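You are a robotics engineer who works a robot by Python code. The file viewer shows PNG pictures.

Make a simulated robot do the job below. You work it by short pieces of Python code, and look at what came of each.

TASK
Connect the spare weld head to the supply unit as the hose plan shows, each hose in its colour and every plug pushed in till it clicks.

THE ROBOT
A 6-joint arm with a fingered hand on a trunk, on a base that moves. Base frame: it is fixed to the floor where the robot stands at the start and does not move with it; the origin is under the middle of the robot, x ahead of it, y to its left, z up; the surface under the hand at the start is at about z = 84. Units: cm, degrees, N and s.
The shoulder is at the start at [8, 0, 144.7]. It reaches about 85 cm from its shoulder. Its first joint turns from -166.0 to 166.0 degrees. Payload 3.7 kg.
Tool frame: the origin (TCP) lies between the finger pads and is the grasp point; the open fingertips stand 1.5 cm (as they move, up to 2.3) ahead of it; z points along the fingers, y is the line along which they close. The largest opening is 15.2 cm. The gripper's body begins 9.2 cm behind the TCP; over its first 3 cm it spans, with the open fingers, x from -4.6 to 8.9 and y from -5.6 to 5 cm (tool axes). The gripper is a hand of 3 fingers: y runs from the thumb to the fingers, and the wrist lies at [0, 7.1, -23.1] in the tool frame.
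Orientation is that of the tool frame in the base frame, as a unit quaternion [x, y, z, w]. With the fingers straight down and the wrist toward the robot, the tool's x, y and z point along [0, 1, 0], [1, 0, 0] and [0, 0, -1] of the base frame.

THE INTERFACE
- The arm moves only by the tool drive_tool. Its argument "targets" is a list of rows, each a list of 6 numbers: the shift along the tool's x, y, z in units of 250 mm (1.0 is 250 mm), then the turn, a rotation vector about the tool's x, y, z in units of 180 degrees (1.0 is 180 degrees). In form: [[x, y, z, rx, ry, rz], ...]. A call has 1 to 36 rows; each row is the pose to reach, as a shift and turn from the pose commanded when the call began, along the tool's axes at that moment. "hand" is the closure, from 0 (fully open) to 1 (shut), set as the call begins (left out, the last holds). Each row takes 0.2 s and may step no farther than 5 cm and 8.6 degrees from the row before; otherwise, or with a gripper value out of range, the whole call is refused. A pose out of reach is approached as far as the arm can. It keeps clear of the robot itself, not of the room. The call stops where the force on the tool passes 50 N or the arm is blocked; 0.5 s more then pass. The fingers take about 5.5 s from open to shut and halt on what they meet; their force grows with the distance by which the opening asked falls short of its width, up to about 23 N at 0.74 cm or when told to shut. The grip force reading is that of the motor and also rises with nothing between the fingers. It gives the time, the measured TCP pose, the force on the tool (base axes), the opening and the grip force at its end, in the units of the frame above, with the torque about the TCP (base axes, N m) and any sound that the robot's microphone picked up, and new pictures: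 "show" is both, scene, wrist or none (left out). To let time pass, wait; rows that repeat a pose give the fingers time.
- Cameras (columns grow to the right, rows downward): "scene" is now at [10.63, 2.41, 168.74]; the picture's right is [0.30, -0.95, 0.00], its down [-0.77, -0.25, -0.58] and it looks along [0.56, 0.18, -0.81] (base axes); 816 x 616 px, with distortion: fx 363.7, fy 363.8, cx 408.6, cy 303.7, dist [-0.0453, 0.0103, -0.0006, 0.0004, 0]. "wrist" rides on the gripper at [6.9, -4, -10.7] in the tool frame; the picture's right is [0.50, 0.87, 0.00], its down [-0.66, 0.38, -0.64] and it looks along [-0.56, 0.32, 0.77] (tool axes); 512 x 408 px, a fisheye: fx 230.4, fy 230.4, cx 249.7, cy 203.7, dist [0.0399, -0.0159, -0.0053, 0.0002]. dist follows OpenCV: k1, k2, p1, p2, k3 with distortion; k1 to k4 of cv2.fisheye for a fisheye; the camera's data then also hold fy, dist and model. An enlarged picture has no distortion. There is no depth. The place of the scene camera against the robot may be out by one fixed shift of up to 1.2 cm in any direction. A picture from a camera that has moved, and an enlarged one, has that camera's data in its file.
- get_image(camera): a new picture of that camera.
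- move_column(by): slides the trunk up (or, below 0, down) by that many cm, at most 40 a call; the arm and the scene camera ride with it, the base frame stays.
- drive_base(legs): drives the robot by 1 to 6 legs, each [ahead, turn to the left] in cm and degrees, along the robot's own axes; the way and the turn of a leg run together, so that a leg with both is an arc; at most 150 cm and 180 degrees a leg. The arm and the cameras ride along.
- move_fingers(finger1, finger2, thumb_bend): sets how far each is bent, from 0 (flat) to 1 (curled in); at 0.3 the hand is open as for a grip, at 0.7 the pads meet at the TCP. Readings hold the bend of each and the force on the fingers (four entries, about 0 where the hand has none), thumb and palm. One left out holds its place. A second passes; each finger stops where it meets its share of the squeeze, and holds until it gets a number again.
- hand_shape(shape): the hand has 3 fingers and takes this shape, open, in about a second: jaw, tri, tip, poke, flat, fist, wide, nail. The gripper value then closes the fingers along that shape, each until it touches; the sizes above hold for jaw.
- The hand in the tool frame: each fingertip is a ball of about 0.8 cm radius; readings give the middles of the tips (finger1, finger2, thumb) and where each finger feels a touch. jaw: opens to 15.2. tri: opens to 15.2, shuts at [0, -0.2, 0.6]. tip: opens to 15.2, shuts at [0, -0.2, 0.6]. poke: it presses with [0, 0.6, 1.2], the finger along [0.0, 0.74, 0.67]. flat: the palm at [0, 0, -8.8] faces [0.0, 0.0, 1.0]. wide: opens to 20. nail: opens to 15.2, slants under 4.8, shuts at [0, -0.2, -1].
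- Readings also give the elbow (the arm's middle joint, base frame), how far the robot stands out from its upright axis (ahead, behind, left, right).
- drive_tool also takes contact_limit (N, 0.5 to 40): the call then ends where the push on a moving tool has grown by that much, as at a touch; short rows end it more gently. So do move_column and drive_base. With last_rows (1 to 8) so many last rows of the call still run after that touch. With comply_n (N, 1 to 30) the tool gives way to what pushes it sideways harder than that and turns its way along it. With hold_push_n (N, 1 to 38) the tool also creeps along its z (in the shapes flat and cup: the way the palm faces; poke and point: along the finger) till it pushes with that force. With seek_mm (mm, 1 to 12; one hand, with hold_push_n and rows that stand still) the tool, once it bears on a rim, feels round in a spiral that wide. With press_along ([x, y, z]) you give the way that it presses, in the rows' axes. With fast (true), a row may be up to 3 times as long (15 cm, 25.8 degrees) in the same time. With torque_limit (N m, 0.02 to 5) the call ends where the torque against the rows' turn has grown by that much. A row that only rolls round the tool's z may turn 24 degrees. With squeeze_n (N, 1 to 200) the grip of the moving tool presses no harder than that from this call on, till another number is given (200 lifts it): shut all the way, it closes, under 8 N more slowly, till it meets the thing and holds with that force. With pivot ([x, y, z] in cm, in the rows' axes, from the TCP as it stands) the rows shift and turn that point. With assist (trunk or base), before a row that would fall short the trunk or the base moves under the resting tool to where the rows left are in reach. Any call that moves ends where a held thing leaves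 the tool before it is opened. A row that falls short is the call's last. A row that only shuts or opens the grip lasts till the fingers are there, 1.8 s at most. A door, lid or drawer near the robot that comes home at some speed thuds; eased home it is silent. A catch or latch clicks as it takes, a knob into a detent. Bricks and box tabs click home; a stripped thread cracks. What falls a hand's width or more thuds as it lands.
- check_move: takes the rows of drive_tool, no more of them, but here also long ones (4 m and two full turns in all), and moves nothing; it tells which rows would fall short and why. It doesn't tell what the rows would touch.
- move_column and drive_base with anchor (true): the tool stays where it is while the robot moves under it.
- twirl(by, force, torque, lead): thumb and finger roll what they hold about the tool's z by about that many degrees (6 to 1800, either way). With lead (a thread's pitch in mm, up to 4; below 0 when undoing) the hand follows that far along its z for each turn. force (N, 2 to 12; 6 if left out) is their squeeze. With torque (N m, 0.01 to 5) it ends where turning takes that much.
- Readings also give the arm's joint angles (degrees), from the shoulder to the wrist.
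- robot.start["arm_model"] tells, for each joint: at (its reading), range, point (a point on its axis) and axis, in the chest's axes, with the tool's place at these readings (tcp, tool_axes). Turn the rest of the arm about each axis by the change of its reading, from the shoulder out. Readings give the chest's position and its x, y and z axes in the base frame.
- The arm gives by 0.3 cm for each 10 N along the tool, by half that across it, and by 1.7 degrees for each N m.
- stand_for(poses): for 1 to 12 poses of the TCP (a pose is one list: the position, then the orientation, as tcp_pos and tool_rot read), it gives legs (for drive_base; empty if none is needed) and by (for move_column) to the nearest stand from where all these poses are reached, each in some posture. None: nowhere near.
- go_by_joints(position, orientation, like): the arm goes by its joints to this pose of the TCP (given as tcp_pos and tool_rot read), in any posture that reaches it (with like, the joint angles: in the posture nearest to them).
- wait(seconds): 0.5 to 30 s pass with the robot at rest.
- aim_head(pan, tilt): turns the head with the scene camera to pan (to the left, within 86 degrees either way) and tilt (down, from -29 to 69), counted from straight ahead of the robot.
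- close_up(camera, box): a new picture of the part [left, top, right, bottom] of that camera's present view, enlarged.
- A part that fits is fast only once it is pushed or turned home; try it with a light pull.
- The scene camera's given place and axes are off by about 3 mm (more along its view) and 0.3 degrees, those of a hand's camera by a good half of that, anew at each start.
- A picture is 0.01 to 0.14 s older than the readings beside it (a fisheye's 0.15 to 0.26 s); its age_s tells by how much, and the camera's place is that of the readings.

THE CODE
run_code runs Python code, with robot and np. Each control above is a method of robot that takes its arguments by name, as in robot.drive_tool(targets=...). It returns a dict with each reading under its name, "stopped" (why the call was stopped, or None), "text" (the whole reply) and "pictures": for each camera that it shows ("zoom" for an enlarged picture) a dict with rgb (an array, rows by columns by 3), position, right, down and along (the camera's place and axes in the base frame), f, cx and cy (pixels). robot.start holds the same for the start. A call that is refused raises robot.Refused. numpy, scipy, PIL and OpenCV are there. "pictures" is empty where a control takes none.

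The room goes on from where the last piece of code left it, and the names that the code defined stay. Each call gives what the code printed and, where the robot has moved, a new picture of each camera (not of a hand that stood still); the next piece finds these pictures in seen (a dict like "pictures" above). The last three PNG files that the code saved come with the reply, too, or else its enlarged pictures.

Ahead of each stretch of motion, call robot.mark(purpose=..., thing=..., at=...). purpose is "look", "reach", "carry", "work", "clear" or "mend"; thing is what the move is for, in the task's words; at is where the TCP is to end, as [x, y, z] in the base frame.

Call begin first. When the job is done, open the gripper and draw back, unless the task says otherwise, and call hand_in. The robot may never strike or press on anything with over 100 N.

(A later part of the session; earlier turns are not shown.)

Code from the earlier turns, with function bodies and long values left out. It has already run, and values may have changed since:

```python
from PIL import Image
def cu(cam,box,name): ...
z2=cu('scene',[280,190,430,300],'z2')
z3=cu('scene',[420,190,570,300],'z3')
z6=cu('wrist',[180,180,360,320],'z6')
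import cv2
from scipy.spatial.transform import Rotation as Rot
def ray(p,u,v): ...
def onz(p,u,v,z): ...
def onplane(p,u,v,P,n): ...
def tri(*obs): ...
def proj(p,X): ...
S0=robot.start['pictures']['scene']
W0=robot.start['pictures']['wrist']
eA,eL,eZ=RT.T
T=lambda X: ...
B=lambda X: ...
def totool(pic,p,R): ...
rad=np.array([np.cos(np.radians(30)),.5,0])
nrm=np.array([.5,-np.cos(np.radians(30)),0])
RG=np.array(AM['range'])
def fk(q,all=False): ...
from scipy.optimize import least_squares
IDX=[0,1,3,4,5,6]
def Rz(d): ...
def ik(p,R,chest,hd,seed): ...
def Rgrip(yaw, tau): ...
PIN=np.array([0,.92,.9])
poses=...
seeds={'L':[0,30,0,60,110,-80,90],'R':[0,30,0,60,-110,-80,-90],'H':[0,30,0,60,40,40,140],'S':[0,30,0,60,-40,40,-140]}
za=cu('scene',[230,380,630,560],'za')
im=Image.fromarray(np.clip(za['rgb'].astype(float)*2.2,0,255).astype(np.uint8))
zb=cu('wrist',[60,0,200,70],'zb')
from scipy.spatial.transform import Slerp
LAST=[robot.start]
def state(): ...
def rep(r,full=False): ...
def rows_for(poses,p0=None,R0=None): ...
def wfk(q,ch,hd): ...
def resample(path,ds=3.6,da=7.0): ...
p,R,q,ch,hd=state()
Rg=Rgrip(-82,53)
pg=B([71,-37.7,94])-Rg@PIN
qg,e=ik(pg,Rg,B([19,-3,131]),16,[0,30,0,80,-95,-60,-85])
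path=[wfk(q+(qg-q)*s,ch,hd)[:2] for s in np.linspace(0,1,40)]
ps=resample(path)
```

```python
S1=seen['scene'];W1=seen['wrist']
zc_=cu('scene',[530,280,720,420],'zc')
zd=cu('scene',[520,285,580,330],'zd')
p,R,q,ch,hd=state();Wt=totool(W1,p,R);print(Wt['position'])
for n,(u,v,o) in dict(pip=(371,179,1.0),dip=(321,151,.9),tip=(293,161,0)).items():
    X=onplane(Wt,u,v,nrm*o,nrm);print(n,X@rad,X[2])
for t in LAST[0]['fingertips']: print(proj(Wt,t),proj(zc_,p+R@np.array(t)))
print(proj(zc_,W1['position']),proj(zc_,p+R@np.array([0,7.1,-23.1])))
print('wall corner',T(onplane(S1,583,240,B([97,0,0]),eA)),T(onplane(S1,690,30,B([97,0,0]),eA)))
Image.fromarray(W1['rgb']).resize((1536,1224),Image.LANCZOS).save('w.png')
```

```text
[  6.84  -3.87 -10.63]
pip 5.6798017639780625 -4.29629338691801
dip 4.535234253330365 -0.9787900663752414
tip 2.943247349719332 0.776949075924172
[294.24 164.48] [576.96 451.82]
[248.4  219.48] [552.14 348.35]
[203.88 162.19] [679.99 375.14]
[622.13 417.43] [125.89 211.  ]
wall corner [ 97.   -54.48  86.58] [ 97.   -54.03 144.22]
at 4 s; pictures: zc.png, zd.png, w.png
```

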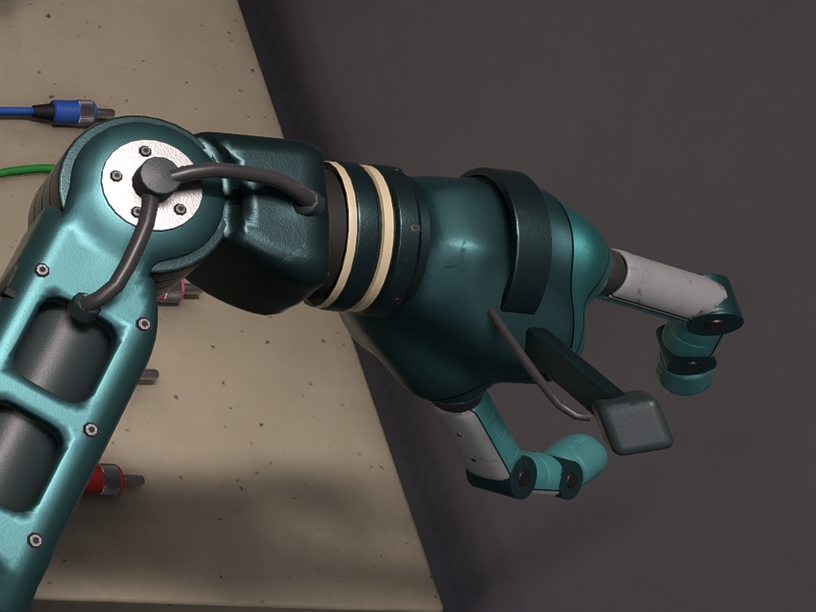

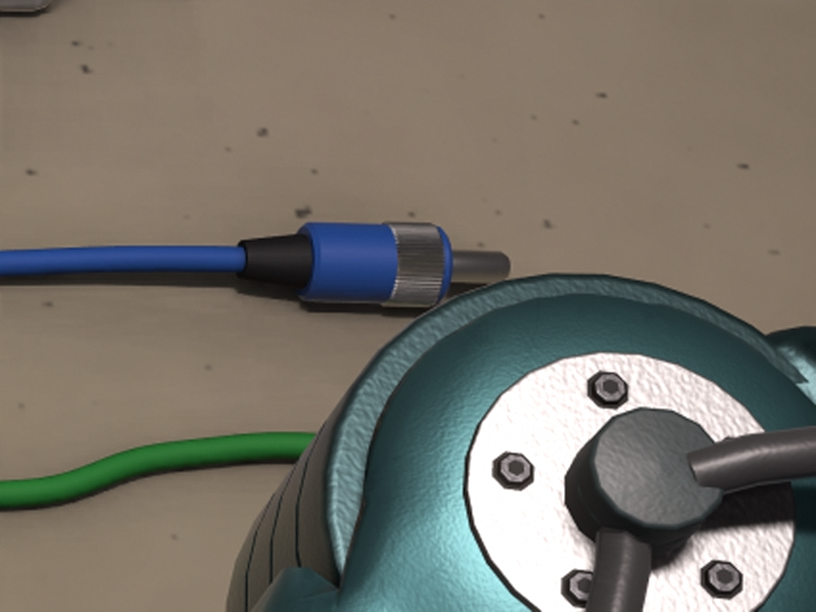

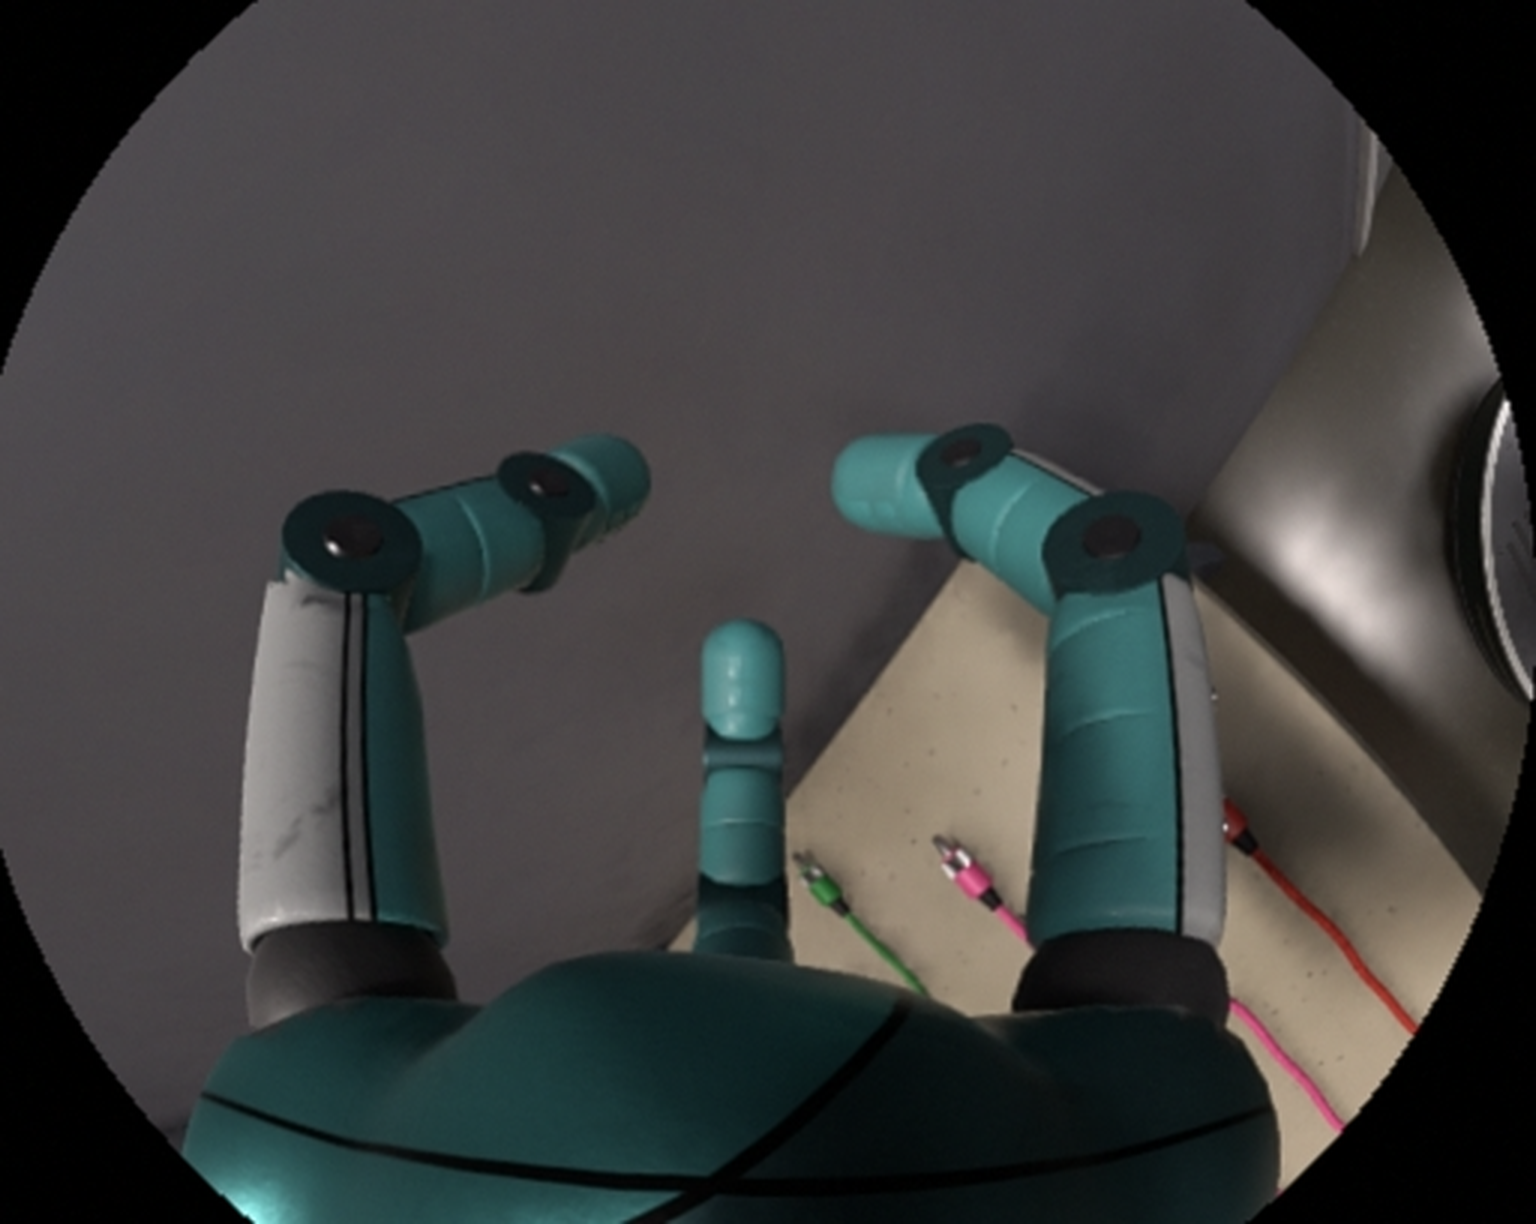

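```python
print([T(onz(zd,u,v,84.9)) for u,v in[(510,265),(448,265),(305,262),(242,260)]])
robot.mark(purpose='reach',thing='blue hose, right plug',at=list(map(float,pg)))
r=rep(robot.drive_base(legs=[[19.2,16]]));print(r['robot x, y, heading'],T(r['chest position']))
S2=r['pictures']['scene'];W2=robot.get_image(camera='wrist')['pictures']['wrist'];st2=state()
p,R,q,ch,hd=state();wr=T(p+R@np.array([0,7.1,-23.1]));print('wrist',wr)
if r['stopped'] is None and wr[0]<70.5:
    r=rep(robot.move_column(by=-13.7),True)
```

```text
[array([ 72.23, -41.49,  84.9 ]), array([ 72.19, -40.17,  84.9 ]), array([ 72.19, -37.14,  84.9 ]), array([ 72.2 , -35.81,  84.9 ])]
t 6.0 stop None tcpT [ 70.06 -37.36 109.33] F [ 0.11 -0.34  0.2 ] ff [0.0, 0.0, 0.1, 0.0, 0.0, 0.0] bend [0.59, 0.59, 0.59] {}
[18.53, 2.76, 16.1] [ 18.06  -2.68 144.66]
wrist [ 66.99 -14.87 117.64]
time: 8.3
tcp_pos: [77.94, -16.53, 95.53]
tool_rot: [-0.184, 0.876, -0.436, 0.093]
wrist_force: [0.6, -0.4, 0.6]
ft_torque: [-0.01, 0.02, -0.01]
finger_gap: 4.3
gripper_force: 0.1
shape: jaw
bend: [0.59, 0.59, 0.59]
finger forces: [0.1, 0.1, 0.0, 0.0, 0.2, 0.0]
fingertips: [[2.48, 1.57, 0.57], [-2.55, 1.47, 0.6], [0.05, -2.91, 0.6]]
joint angles: [16.5, 22.6, 0.0, 81.4, -86.8, -65.6, -104.0]
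elbow: [42.7, 4.59, 100.85]
trunk travel left (down, up): [-67.0, 17.0]
robot x, y, heading: [18.55, 2.77, 16.1]
stands out: [57.8, 26.8, 30.4, 38.0]
chest position: [18.42, 2.55, 131.03]
chest axes: [[0.9617, 0.2741, 0.0002], [-0.2741, 0.9617, 0.0], [-0.0002, -0.0001, 1.0]]
head pan, tilt: [17.6, 54.2]
at 8 s; pictures: scene, wrist
```

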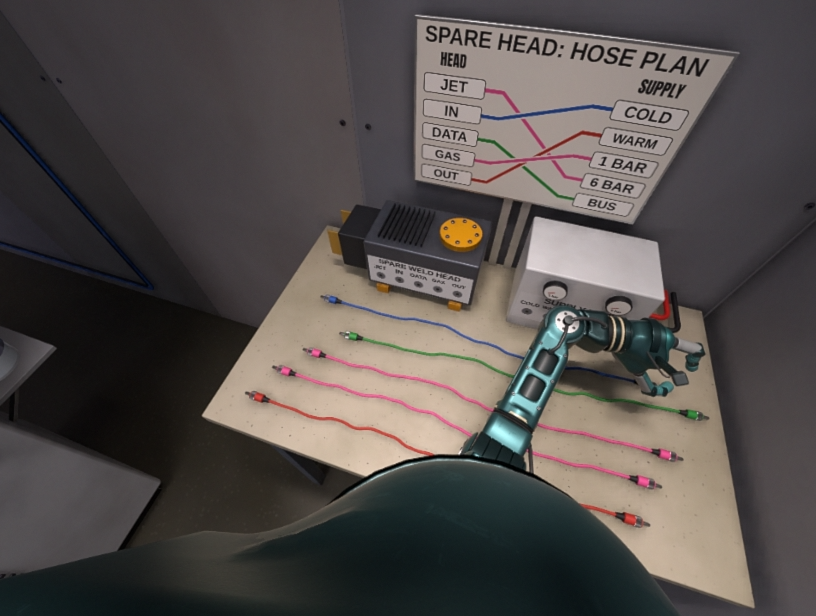

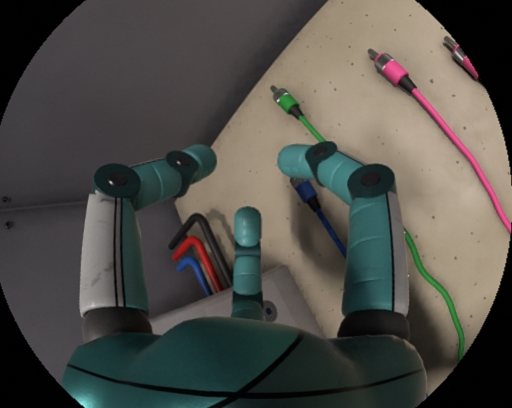

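```python
S3=seen['scene'];W3=seen['wrist'];st3=state()
a1=cu('wrist',[250,30,430,230],'a1')
a2=cu('scene',[590,385,750,535],'a2')
a3=cu('scene',[360,245,540,345],'a3')
```

```text
at 8 s; pictures: a1.png, a2.png, a3.png
```

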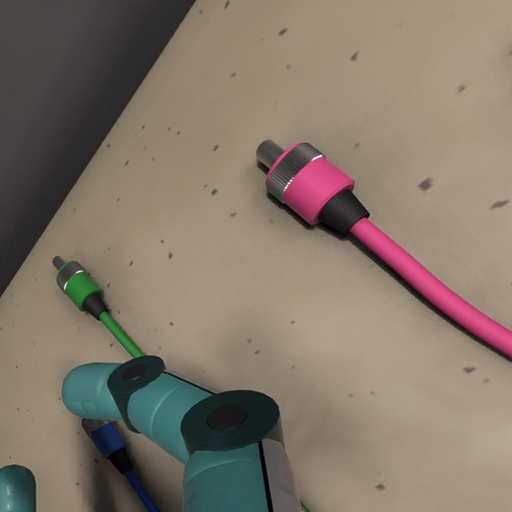

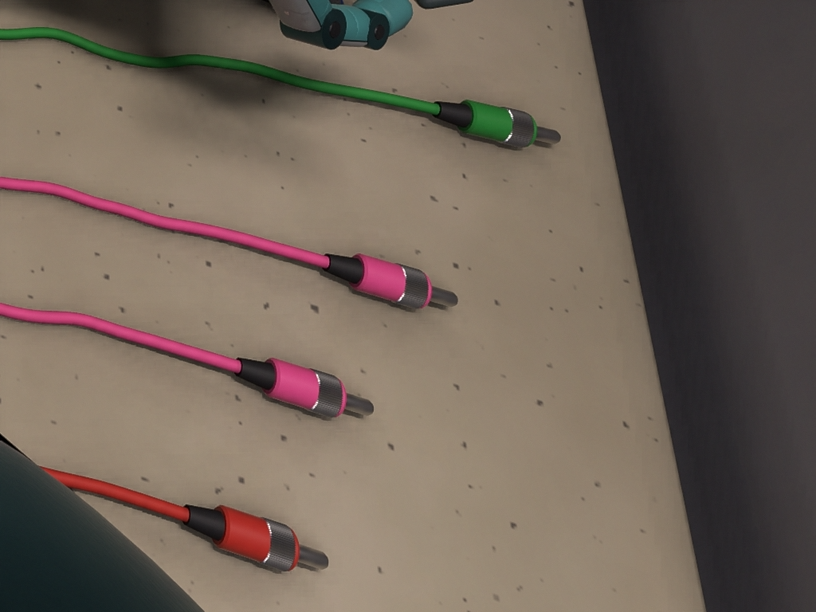

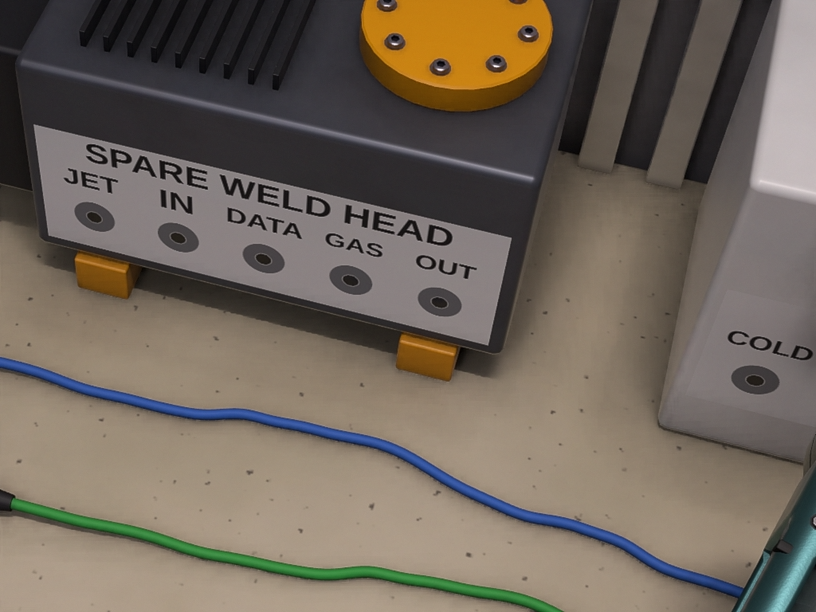

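```python
for a,b in[((425,184),(314,308)),((500,203),(266,305)),((170,255.5),(434,198)),((354,56),(457,386)),((469,370),(208,264)),((380,487),(197,154))]:
    X,e=tri((a1,*a),(a2,*b));print(T(X),e)
for n,a,b,c in[('JET',z2,(300.5,435),(94.5,217)),('IN',z2,(386,437),(178,237.5)),('DATA',z2,(471.5,439),(263.5,259)),('GAS',z2,(557.5,441),(350.5,280)),('OUT',z2,(643.5,443),(439.5,302)),('COLD',z3,(174,450),(755.5,380))]:
    X,e=tri((a,*b),(a3,*c));print(n,T(X),e,T(onplane(a3,*c,B([79.2,0,0]),eA)))
for n,pts in dict(green=[(560,137),(437,109)],p1=[(457,300),(327,262)],p2=[(373,408),(238,366)],red=[(328,562),(186,514)]).items():
    print(n,[T(onz(a2,u,v,85)) for u,v in pts])
def projN(p,X):
    X=np.array(X,float).reshape(-1,3)-p['position'];c=np.c_[X@p['right'],X@p['down'],X@p['along']]
    fx=p['f'];fy=p.get('fy',fx)
    if p.get('model')=='fisheye':
        rr=np.hypot(c[:,0],c[:,1])+1e-12;th=np.arctan2(rr,c[:,2]);k=p['dist'];td=th*(1+k[0]*th**2+k[1]*th**4+k[2]*th**6+k[3]*th**8)
        return np.c_[fx*td*c[:,0]/rr+p['cx'],fy*td*c[:,1]/rr+p['cy']]
    x=c[:,0]/c[:,2];y=c[:,1]/c[:,2]
    if p.get('model')=='radial':
        k1,k2,p1,p2,k3=p['dist'];r2=x*x+y*y;g=1+k1*r2+k2*r2**2+k3*r2**3
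        x,y=x*g+2*p1*x*y+p2*(r2+2*x*x),y*g+p1*(r2+2*y*y)+2*p2*x*y
    return np.c_[fx*x+p['cx'],fy*y+p['cy']]
def ortho(pic,C,ex,ey,half,ppc=40):
    n=int(2*half*ppc);g=(np.arange(n)-n/2)/ppc;U,V=np.meshgrid(g,g)
    uv=projN(pic,C+U.reshape(-1,1)*ex+V.reshape(-1,1)*ey).astype(np.float32).reshape(n,n,2)
    return cv2.remap(pic['rgb'],uv[...,0],uv[...,1],cv2.INTER_CUBIC)
C=B([58.5,-41,85])
o=[ortho(x,C,-eL,-eA,4,60) for x in(a1,a2,z6)]
Image.fromarray(np.hstack(o)).save('o.png')
print({k:v for k,v in a1.items() if k!='rgb'})
```

```text
[ 56.73 -38.57  83.86] [0.01, 0.01]
[ 56.15 -36.34  83.95] [0.02, 0.02]
[ 64.04 -44.69  83.77] [0.02, 0.02]
[ 55.08 -44.54  83.95] [0.02, 0.02]
[ 58.62 -33.13  82.9 ] [1.47, 1.47]
[ 62.56 -31.03  87.31] [1.65, 1.65]
JET [81.88 23.44 87.3 ] [0.02, 0.02] [79.2  22.24 90.77]
IN [82.12 18.78 87.  ] [0.01, 0.01] [79.2  17.73 90.77]
DATA [82.29 14.06 86.77] [0.02, 0.02] [79.2  13.21 90.72]
GAS [82.58  9.32 86.43] [0.03, 0.03] [79.2   8.69 90.75]
OUT [82.5   4.51 86.5 ] [0.06, 0.06] [79.2   4.15 90.74]
COLD [ 80.72 -11.49  88.62] [0.14, 0.14] [ 79.2  -11.26  90.7 ]
green [array([ 68.59, -50.35,  85.  ]), array([ 68.28, -44.64,  85.  ])]
p1 [array([ 58.69, -44.4 ,  85.  ]), array([ 58.67, -38.71,  85.  ])]
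p2 [array([ 52.58, -40.18,  85.  ]), array([ 52.58, -34.46,  85.  ])]
red [array([ 45.65, -37.77,  85.  ]), array([ 45.69, -32.04,  85.  ])]
{'position': array([ 69.26, -13.72, 105.15]), 'right': array([-0.67,  0.28, -0.69]), 'down': array([0.31, 0.95, 0.08]), 'along': array([ 0.68, -0.15, -0.72]), 'f': 364.7, 'cx': 16.8, 'cy': 460.0, 'age_s': 0.248}
at 8 s; pictures: o.png
```

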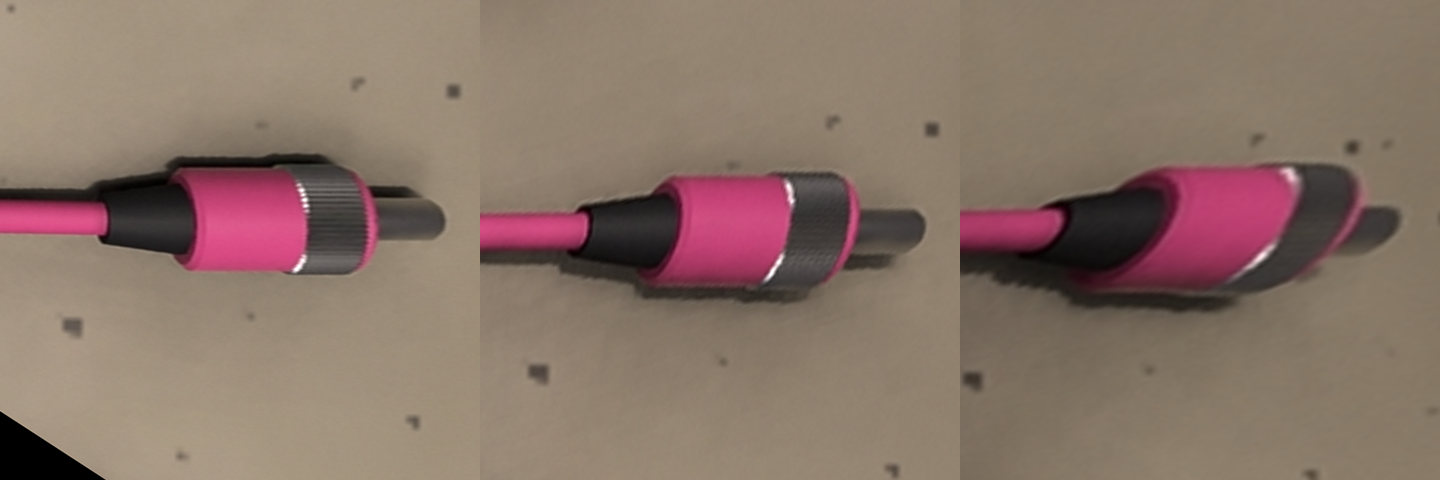

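```python
ZT=83.9;ZP=84.72
def grid(img,half,ppc,lab):
    im=img.copy();n=im.shape[0]
    for k in range(-int(half),int(half)+1):
        x=int(n/2+k*ppc)
        for m in range(-int(half),int(half)+1):
            y=int(n/2+m*ppc);cv2.drawMarker(im,(x,y),(255,255,0),cv2.MARKER_CROSS,14 if k==m==0 else 5,1)
    cv2.putText(im,lab,(5,18),0,.55,(255,255,255),1);return im
def zoom_at(cam,X,halfcm,full=None):
    full=full or robot.get_image(camera=cam)['pictures'][cam]
    uv=projN(full,X)[0];d=np.linalg.norm(X-full['position']);h=max(full['f']*halfcm/d,20)
    H,W=full['rgb'].shape[:2]
    box=[max(0,uv[0]-h),max(0,uv[1]-h),min(W,uv[0]+h),min(H,uv[1]+h)]
    return robot.close_up(camera=cam,box=[int(round(b)) for b in box])['pictures']['zoom']
C=B([72.2,-39,ZP]);zb=zoom_at('wrist',C,4)
Image.fromarray(np.hstack([grid(ortho(x,C,-eL,-eA,4,60),4,60,'right=-L down=-A') for x in(zb,zd)])).save('o.png')
```

```text
at 8 s; pictures: o.png
```

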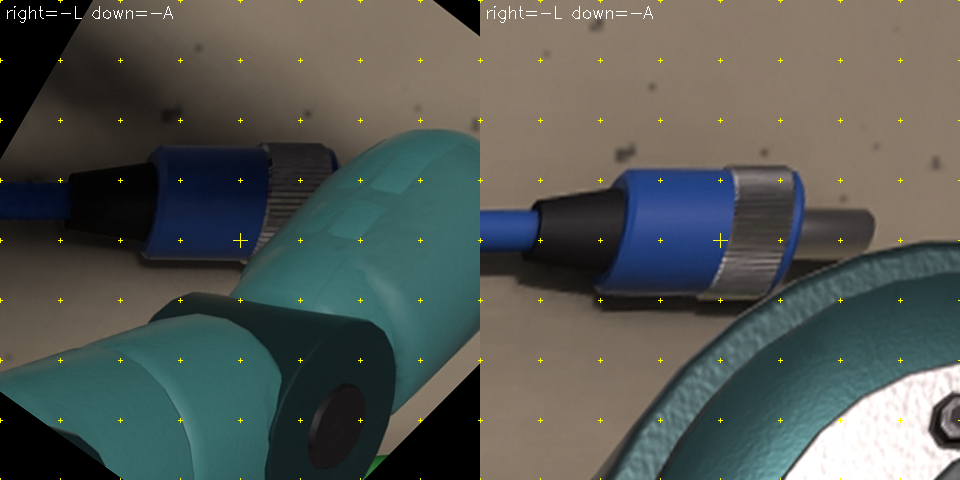

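```python
PIN=np.array([0,.92,.6]);TAU=55
def lin(way,n=12):
    path=[way[0]]
    for (p,R),(p2,R2) in zip(way[:-1],way[1:]):
        sl=Slerp([0,1],Rot.from_matrix([R,R2]))
        path+=[(p+(p2-p)*s,sl(s).as_matrix()) for s in np.linspace(0,1,n+1)[1:]]
    return path
def mark(purpose,thing,at): robot.mark(purpose=purpose,thing=thing,at=[float(x) for x in at])
p,R,q,ch,hd=state()
Rg=Rgrip(-88.5,TAU);G=B([72.8,-38.15,ZP]);pg=G-Rg@PIN
mark('reach','blue hose, right plug',pg)
ps=resample(lin([(p,R),(pg+eZ*2.2,Rg)]),ds=2.0)
r=rep(robot.drive_tool(targets=rows_for(ps),hand=0.78));print(r['fingertips'])
def pinch():
    p,R=state()[:2];return p+R@PIN
print(T(pinch()))
zb=zoom_at('wrist',G-eL,4);zs=zoom_at('scene',G-eL,7)
Image.fromarray(np.hstack([grid(ortho(x,G,-eL,-eA,4,60),4,60,'right=-L down=-A') for x in(zb,zs)])).save('o.png')
Image.fromarray(zb['rgb']).save('zb.png');Image.fromarray(zs['rgb']).save('zs.png')
```

```text
t 9.8 stop None tcpT [ 72.93 -37.93  87.96] F [ 0.07 -0.85 -0.4 ] ff [0.0, 0.0, 0.0, 0.1, 0.1, 0.1] bend [0.61, 0.61, 0.62] {"joints allow a turn about the tool's z of": [10.0, -60.0]}
[[2.22, 1.16, 0.55], [-2.24, 1.2, 0.61], [0.04, -2.46, 0.62]]
[ 72.93 -37.89  86.86]
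at 10 s; pictures: scene, wrist, o.png, zb.png, zs.png
```

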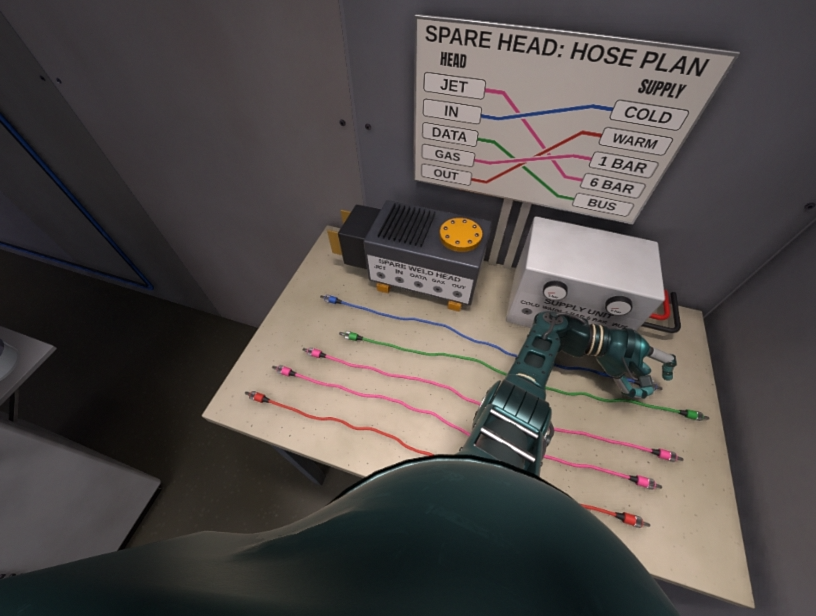

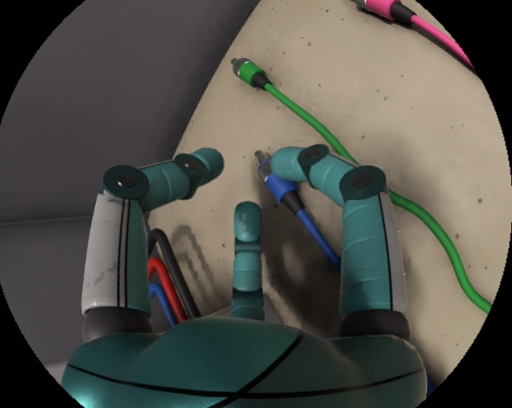

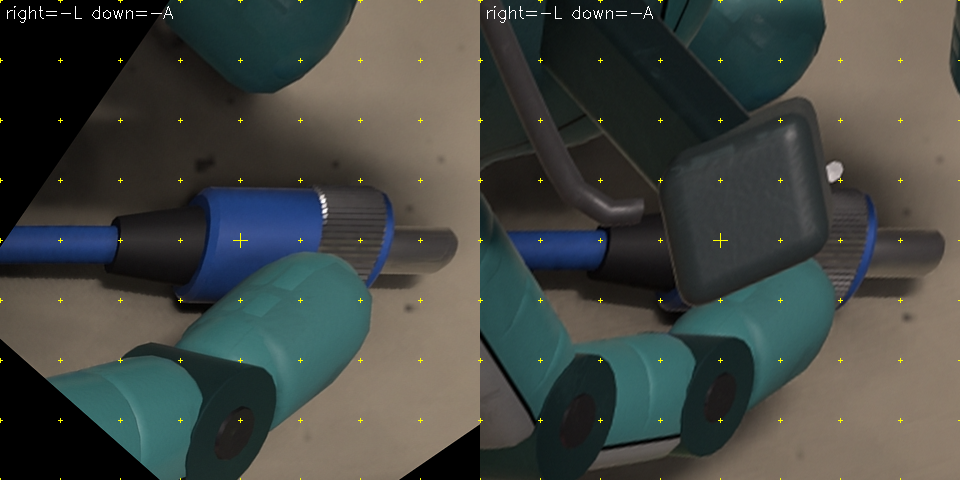

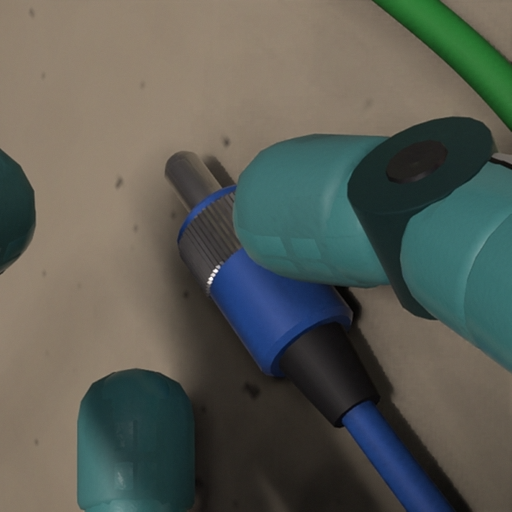

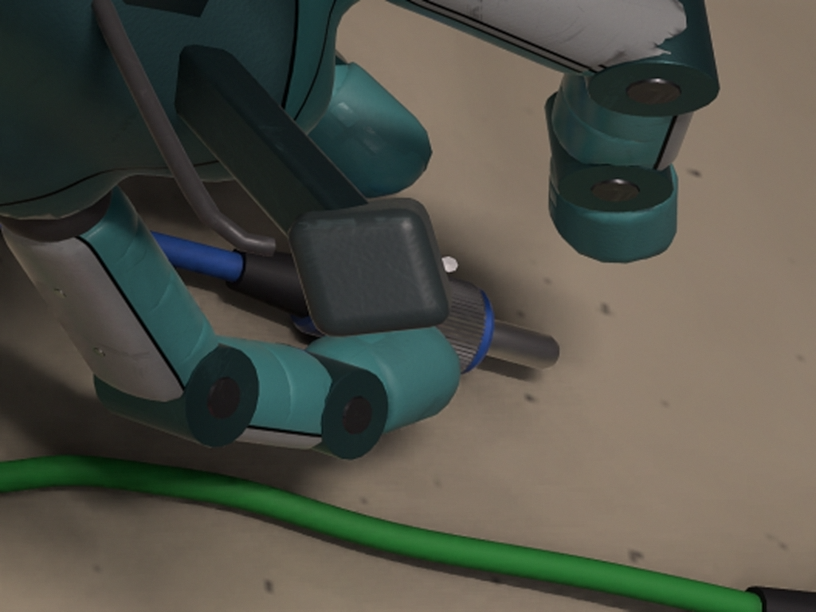

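```python
def shift(d,n=None,step=1.0,**kw):
    p,R=state()[:2];d=np.array(d,float)
    n=n or max(1,int(np.ceil(np.linalg.norm(d)/step)))
    return robot.drive_tool(targets=rows_for([(p+d*(i+1)/n,R) for i in range(n)]),**kw)
G=B([72.73,-38.2,ZP]);p,R=state()[:2];d=G-pinch();dh=d*[1,1,0]
ps=[(p+dh-eZ*.6,R),(p+dh-eZ*1.2,R)]+[(p+dh-eZ*z,R) for z in(1.5,1.7,1.85,2.0,2.15,2.3)]
r=rep(robot.drive_tool(targets=rows_for(ps),contact_limit=3),True);print(T(pinch()))
zb=zoom_at('wrist',G-eL,4);Image.fromarray(zb['rgb']).save('zb.png')
```

```text
time: 11.6
tcp_pos: [80.35, -16.94, 86.35]
tool_rot: [-0.136, 0.877, -0.456, 0.069]
wrist_force: [1.1, -0.4, 1.0]
ft_torque: [-0.02, 0.06, 0.01]
finger_gap: 3.21
gripper_force: 0.1
shape: jaw
bend: [0.61, 0.61, 0.62]
finger forces: [0.1, 0.0, 0.1, 0.0, 0.1, 0.0]
fingertips: [[2.11, 1.21, 0.61], [-2.24, 1.2, 0.61], [0.04, -2.46, 0.62]]
joint angles: [15.6, 38.7, 0.0, 30.0, -101.1, -75.8, -66.8]
elbow: [50.25, 4.99, 106.66]
joints allow a turn about the tool's z of: [0.0, -70.0]
trunk travel left (down, up): [-67.0, 17.0]
robot x, y, heading: [18.54, 2.77, 16.1]
stands out: [60.3, 26.8, 30.4, 38.7]
chest position: [18.42, 2.56, 131.02]
chest axes: [[0.9617, 0.2741, 0.0002], [-0.2741, 0.9617, -0.0001], [-0.0002, 0.0, 1.0]]
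head pan, tilt: [17.6, 54.2]
stopped in row 6: the force on the tool changed by as much as was asked; the commanded pose now lies on the row's line, as far along as the tool got
[ 72.56 -38.39  85.25]
at 12 s; pictures: scene, wrist, zb.png
```

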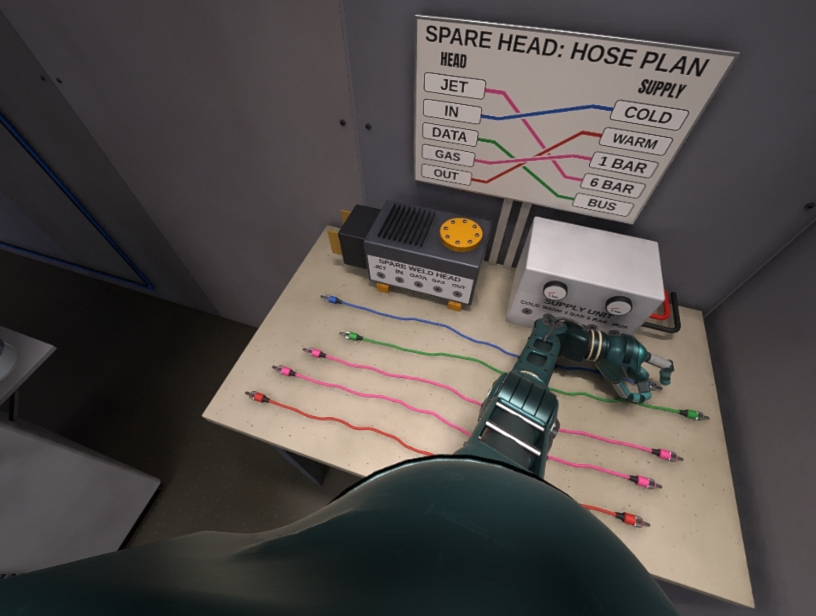

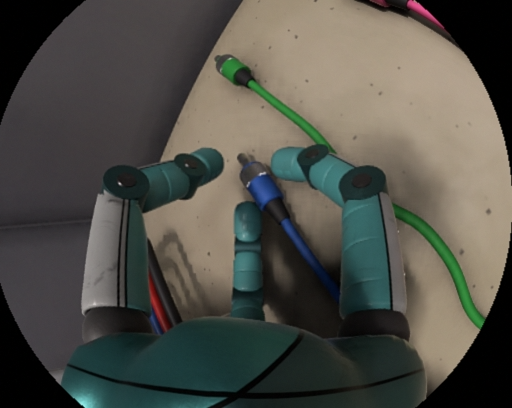

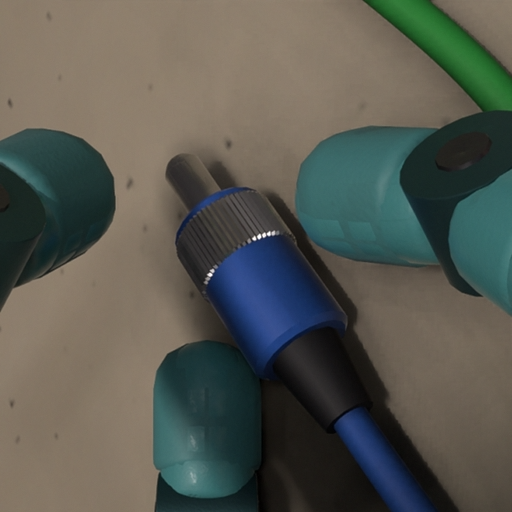

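```python
r=rep(shift(-eZ*0.25+eA*0.05,n=3,hand=0.845));print(r['fingertips'],T(pinch()))
r=rep(robot.move_fingers(finger1=0.70,finger2=0.70,thumb_bend=0.675),True)
zb=zoom_at('wrist',G-eL,4);Image.fromarray(zb['rgb']).save('zb.png')
zs=zoom_at('scene',G-eL,7);Image.fromarray(zs['rgb']).save('zs.png')
```

```text
t 13.1 stop None tcpT [ 72.77 -38.46  86.01] F [ 0.04  1.24 -0.5 ] ff [0.1, 0.0, 0.1, 0.1, 0.0, 0.0] bend [0.64, 0.64, 0.63] {"joints allow a turn about the tool's z of": [0.0, -70.0]}
[[1.84, 0.97, 0.6], [-1.79, 1.05, 0.57], [0.05, -1.97, 0.6]] [ 72.77 -38.42  84.91]
time: 14.0
tcp_pos: [80.57, -16.76, 86.31]
tool_rot: [-0.135, 0.877, -0.457, 0.07]
wrist_force: [0.6, 0.7, 2.5]
mean force: [-0.19, 0.34, 1.51]
ft_torque: [0.0, 0.0, 0.01]
finger_gap: 1.19
gripper_force: 6.6
shape: fingers
bend: [0.64, 0.64, 0.67]
finger forces: [6.5, 6.6, 0.0, 0.0, 0.0, 0.0]
fingertips: [[1.32, 0.77, 1.13], [-1.41, 0.79, 1.09], [0.02, -1.37, 0.54]]
touch: [[0.86, 0.82, 1.1], [-0.77, 0.83, 0.87], -]
joint angles: [15.6, 40.2, 0.0, 26.5, -101.6, -76.3, -64.6]
elbow: [51.25, 4.8, 107.17]
trunk travel left (down, up): [-67.0, 17.0]
robot x, y, heading: [18.54, 2.77, 16.1]
stands out: [59.4, 26.8, 30.4, 38.1]
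chest position: [18.39, 2.59, 131.03]
chest axes: [[0.9617, 0.2742, 0.0004], [-0.2742, 0.9617, -0.0004], [-0.0005, 0.0003, 1.0]]
head pan, tilt: [17.6, 54.2]
at 14 s; pictures: scene, wrist, zb.png, zs.png
```

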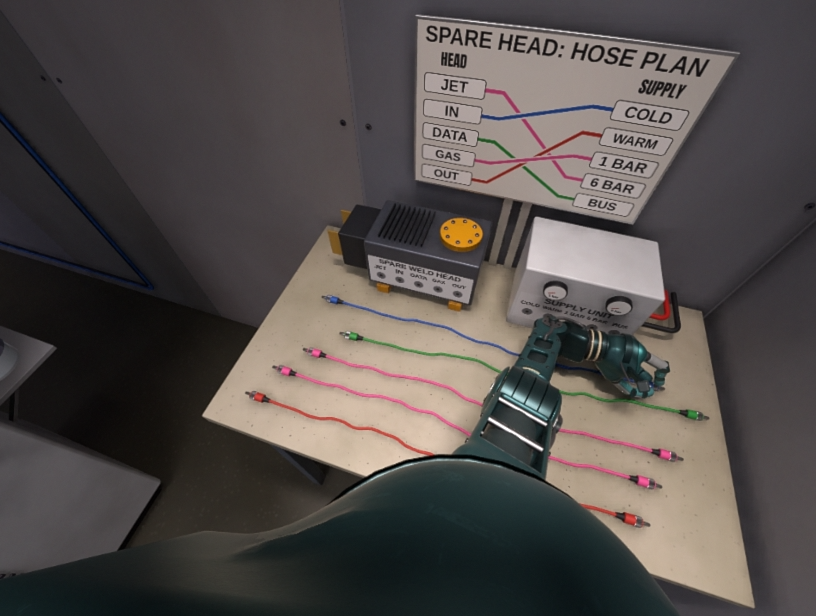

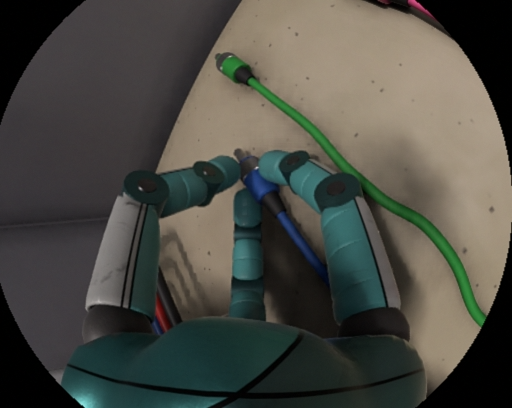

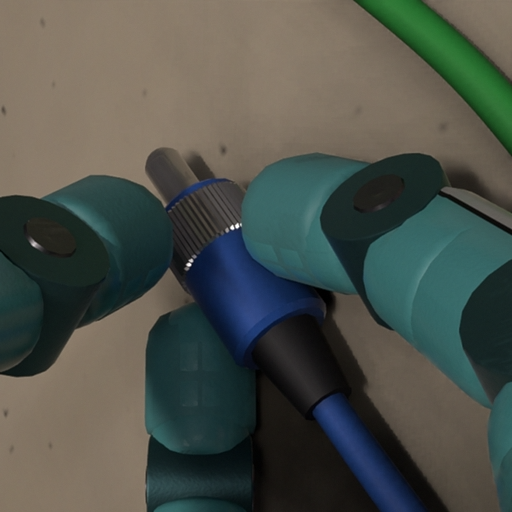

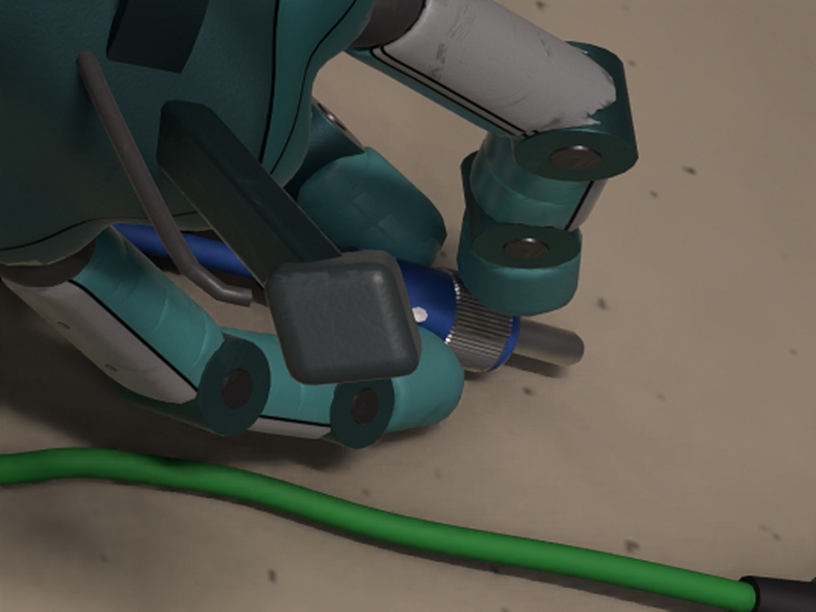

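```python
from scipy.ndimage import map_coordinates,gaussian_filter
CAMP=np.array([6.9,-3.98,-10.68])
CAMR=np.array([[.5,.866025,0],[-.663414,.383022,-.642788],[-.55667,.321394,.766044]])
def tp(pic):
    q=dict(pic);q['position']=CAMP.copy();q['right'],q['down'],q['along']=CAMR;return q
def toolpose(pic):
    Rw=np.array([pic['right'],pic['down'],pic['along']]);R=Rot.from_matrix(Rw.T@CAMR).as_matrix()
    return np.array(pic['position'])-R@CAMP,R
DIM=dict(rb=.8,rc=.84,rp=.325,lp=1.3,lb=3.0,c0=-1.15,c1=-.15,b0=.56,b1=.38,lt=1.35)
def feats(F,d,o,D=DIM):
    # returns list of (point, tangent, tag)
    v=o-F;vp=v-d*(v@d);dist=np.linalg.norm(vp);e1=vp/dist;e2=np.cross(d,e1);out=[]
    def sil(r0,r1,s0,s1,n,tag):
        for sg in(1,-1):
            P=[]
            for r,s in((r0,s0),(r1,s1)):
                c=r/dist+(r1-r0)/(s1-s0)*((v@d)-s)/dist;P.append(F+d*s+r*(c*e1+sg*np.sqrt(1-c*c)*e2))
            for t in np.linspace(0,1,n): out.append((P[0]+(P[1]-P[0])*t,(P[1]-P[0])/np.linalg.norm(P[1]-P[0]),tag))
    def circ(r,s,a0,a1,n,tag):
        for a in np.radians(np.linspace(a0,a1,n)): out.append((F+d*s+r*(np.cos(a)*e1+np.sin(a)*e2),-np.sin(a)*e1+np.cos(a)*e2,tag))
    sil(D['rb'],D['rb'],-D['lb']+.25,D['c0']-.15,8,'body');sil(D['rc'],D['rc'],D['c0']+.1,D['c1']-.1,5,'collar')
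    sil(D['rp'],D['rp'],.6,D['lp']-.2,5,'pin')
    k=(D['b1']-D['b0'])/D['lt'];sil(D['b0']+k*(D['lt']-.12),D['b0']+k*.15,-D['lb']-D['lt']+.12,-D['lb']-.15,6,'boot')
    circ(D['rc'],D['c1'],-70,70,9,'cf');circ(D['b0'],-D['lb'],-75,75,9,'bj')
    circ(D['rp']-.04,D['lp']-.03,-30,30,4,'tip')
    return out
def fit_plug(pic,F0,d0,prior=None,free=(),rng=(16,10,6,4),show=None):
    img=gaussian_filter(pic['rgb'].astype(float),(.8,.8,0));o=np.array(pic['position'])
    Rr,Gg,Bb=img[...,0],img[...,1],img[...,2]
    teal=((Gg>Rr*1.15)&(Bb>Rr*1.1)&(np.abs(Gg-Bb)<.25*Gg+2)).astype(float)
    d0=np.array(d0,float)/np.linalg.norm(d0);u1=np.cross(d0,[.3,.5,.81]);u1/=np.linalg.norm(u1);u2=np.cross(d0,u1)
    def un(x):
        d=d0+x[3]*u1+x[4]*u2;D=dict(DIM);D.update({k:x[5+i] for i,k in enumerate(free)});return x[:3],d/np.linalg.norm(d),D
    x=np.r_[F0,0,0,[DIM[k] for k in free]]
    for R_ in rng:
        F,d,D=un(x);fs=feats(F,d,o,D);P=np.array([f[0] for f in fs]);Tn=np.array([f[1] for f in fs])
        uv=projN(pic,P);t=projN(pic,P+.01*Tn)-uv;t/=np.linalg.norm(t,axis=1)[:,None];n=np.c_[-t[:,1],t[:,0]]
        ax=projN(pic,F+np.outer((P-F)@d,d));sg=np.sign(np.sum(n*(uv-ax),1));n*=sg[:,None]
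        ss=np.arange(-R_,R_+.01,.25);prof=0
        for w in(-1.5,0,1.5):
            Q=uv[:,None]+ss[None,:,None]*n[:,None]+w*t[:,None]
            prof=prof+np.stack([map_coordinates(img[...,c],[Q[...,1],Q[...,0]],order=3 if False else 1,mode='nearest') for c in range(3)],-1)/3
        g=np.linalg.norm(gaussian_filter(prof,(0,2,0),order=(0,1,0)),axis=2)*4
        j=np.argmax(np.minimum(g,12+.3*g)*np.exp(-(ss/(R_*1.2))**2)[None],1);gm=g[np.arange(len(j)),j];tg=uv+ss[j][:,None]*n
        ins=tg-3*n;ok=(gm>2)&(map_coordinates(teal,[ins[:,1],ins[:,0]],order=0,cval=1)<.5)&(np.abs(ss[j])<R_-.3)
        ins=uv-3*n;ok&=map_coordinates(teal,[ins[:,1],ins[:,0]],order=0,cval=1)<.5
        def res(x):
            F,d,D=un(x);P=np.array([f[0] for f in feats(F,d,o,D)]);r=np.sum((projN(pic,P)-tg)*n,1)[ok]
            return np.r_[r,np.repeat(prior(F,d),10)] if prior else r
        s=least_squares(res,x,loss='cauchy',f_scale=max(.7,R_/5));x=s.x
    F,d,D=un(x);r=s.fun[:ok.sum()]
    if show:
        sc=2 if pic['rgb'].shape[1]<600 else 1.25
        im=cv2.resize(pic['rgb'],None,fx=sc,fy=sc,interpolation=cv2.INTER_CUBIC)
        for (u,v),k in zip(projN(pic,[f[0] for f in feats(F,d,o,D)]),ok): cv2.circle(im,(int(round((u+.5)*sc-.5)),int(round((v+.5)*sc-.5))),2,(255,255,0) if k else (255,0,0),-1)
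        Image.fromarray(im).save(show)
    return F,d,dict(n=int(ok.sum()),inl=int((np.abs(r)<1).sum()),med=round(float(np.median(np.abs(r))),2),**{k:round(float(D[k]),3) for k in free})
F,d,i=fit_plug(zb,B([72.8,-40.55,84.8]),-eL,prior=lambda F,d:np.array([(F[2]-84.8)*5,d[2]*20]),free=('rb','rc','rp','lp','c1','b0','b1'),show='f.png');print(T(F),T(d),i)
F,d,i=fit_plug(a1,B([58.9,-43.2,84.8]),-eL,prior=lambda F,d:np.array([(F[2]-84.8)*5,d[2]*20]),free=('rb','rc','rp','lp','c1','b0','b1'),show='f2.png');print(T(F),T(d),i)
```

```text
code17:17: RuntimeWarning: invalid value encountered in sqrt
  c=r/dist+(r1-r0)/(s1-s0)*((v@d)-s)/dist;P.append(F+d*s+r*(c*e1+sg*np.sqrt(1-c*c)*e2))
[ 72.93 -40.75  84.8 ] [ 0.04 -1.   -0.01] {'n': 53, 'inl': 42, 'med': 0.37, 'rb': 0.936, 'rc': 0.806, 'rp': 0.347, 'lp': 1.417, 'c1': -0.077, 'b0': 0.729, 'b1': 0.546}
[ 58.86 -43.07  84.8 ] [-0.02 -1.    0.  ] {'n': 70, 'inl': 59, 'med': 0.37, 'rb': 0.938, 'rc': 0.978, 'rp': 0.347, 'lp': 1.3, 'c1': -0.37, 'b0': 0.716, 'b1': 0.516}
at 14 s; pictures: f.png, f2.png
```

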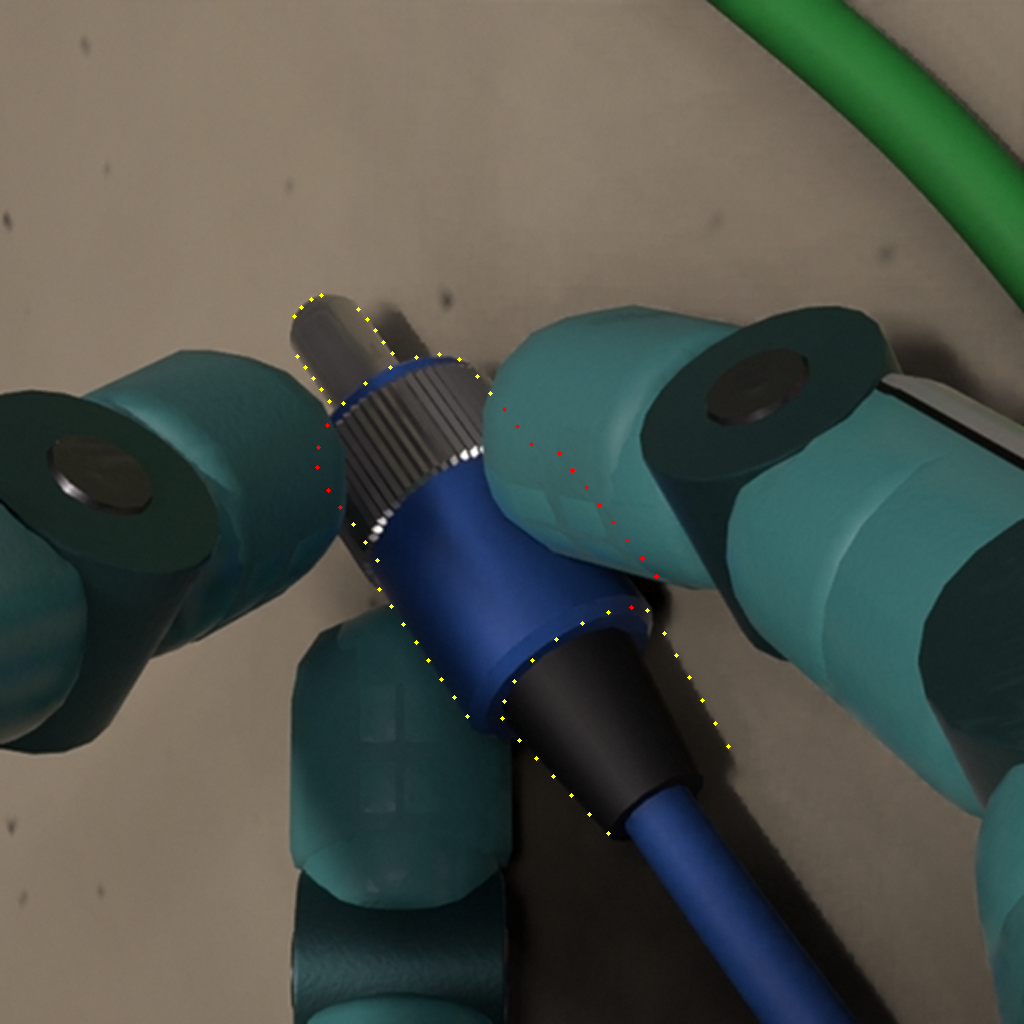

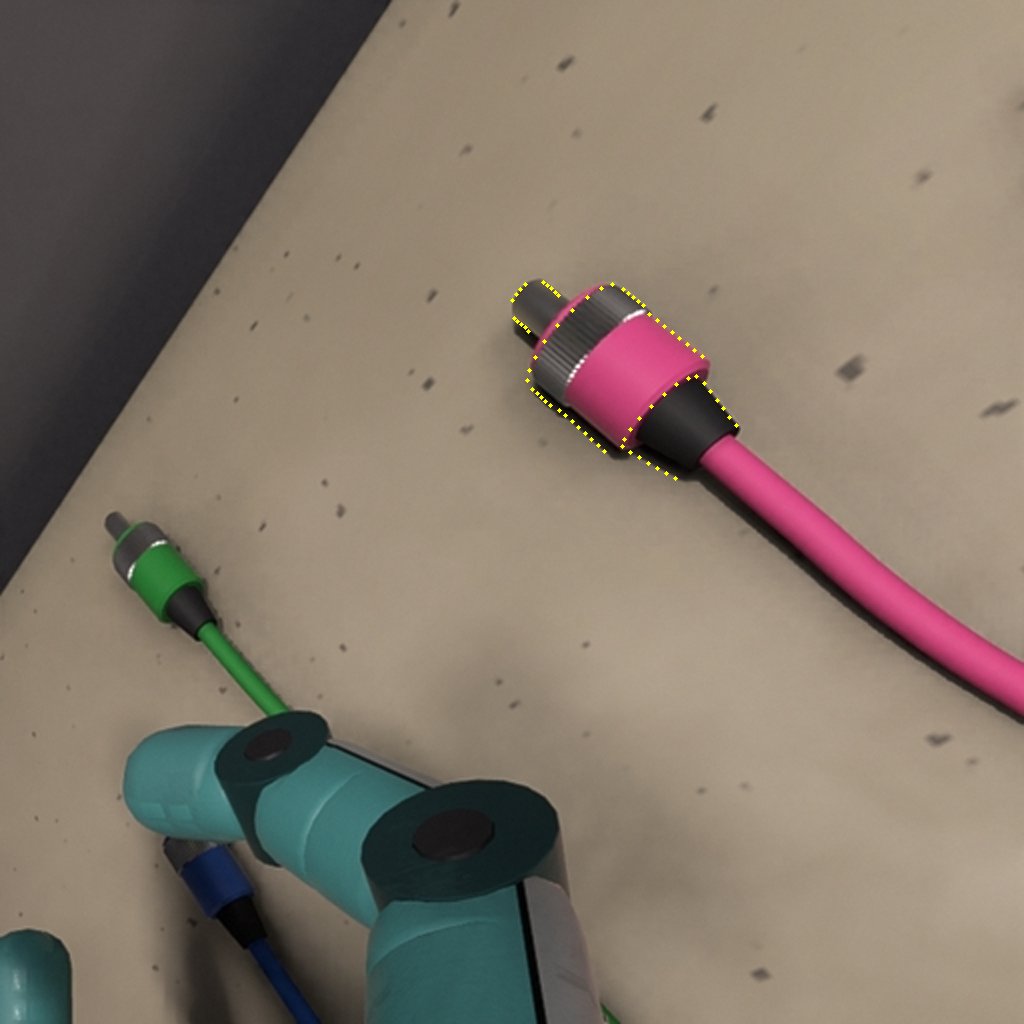

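```python
ze=zoom_at('scene',B([52.6,-37.3,84.85]),3.6)
Image.fromarray(grid(ortho(ze,B([52.65,-37.4,84.85]),-eL,-eA,3.5,150),3.5,150,'')).save('o.png')
print(T(ze['position'])-np.array([52.65,-37.4,84.85]))
Image.fromarray(ze['rgb']).save('ze.png')
```

```text
[-23.52  37.2   70.22]
at 14 s; pictures: o.png, ze.png
```

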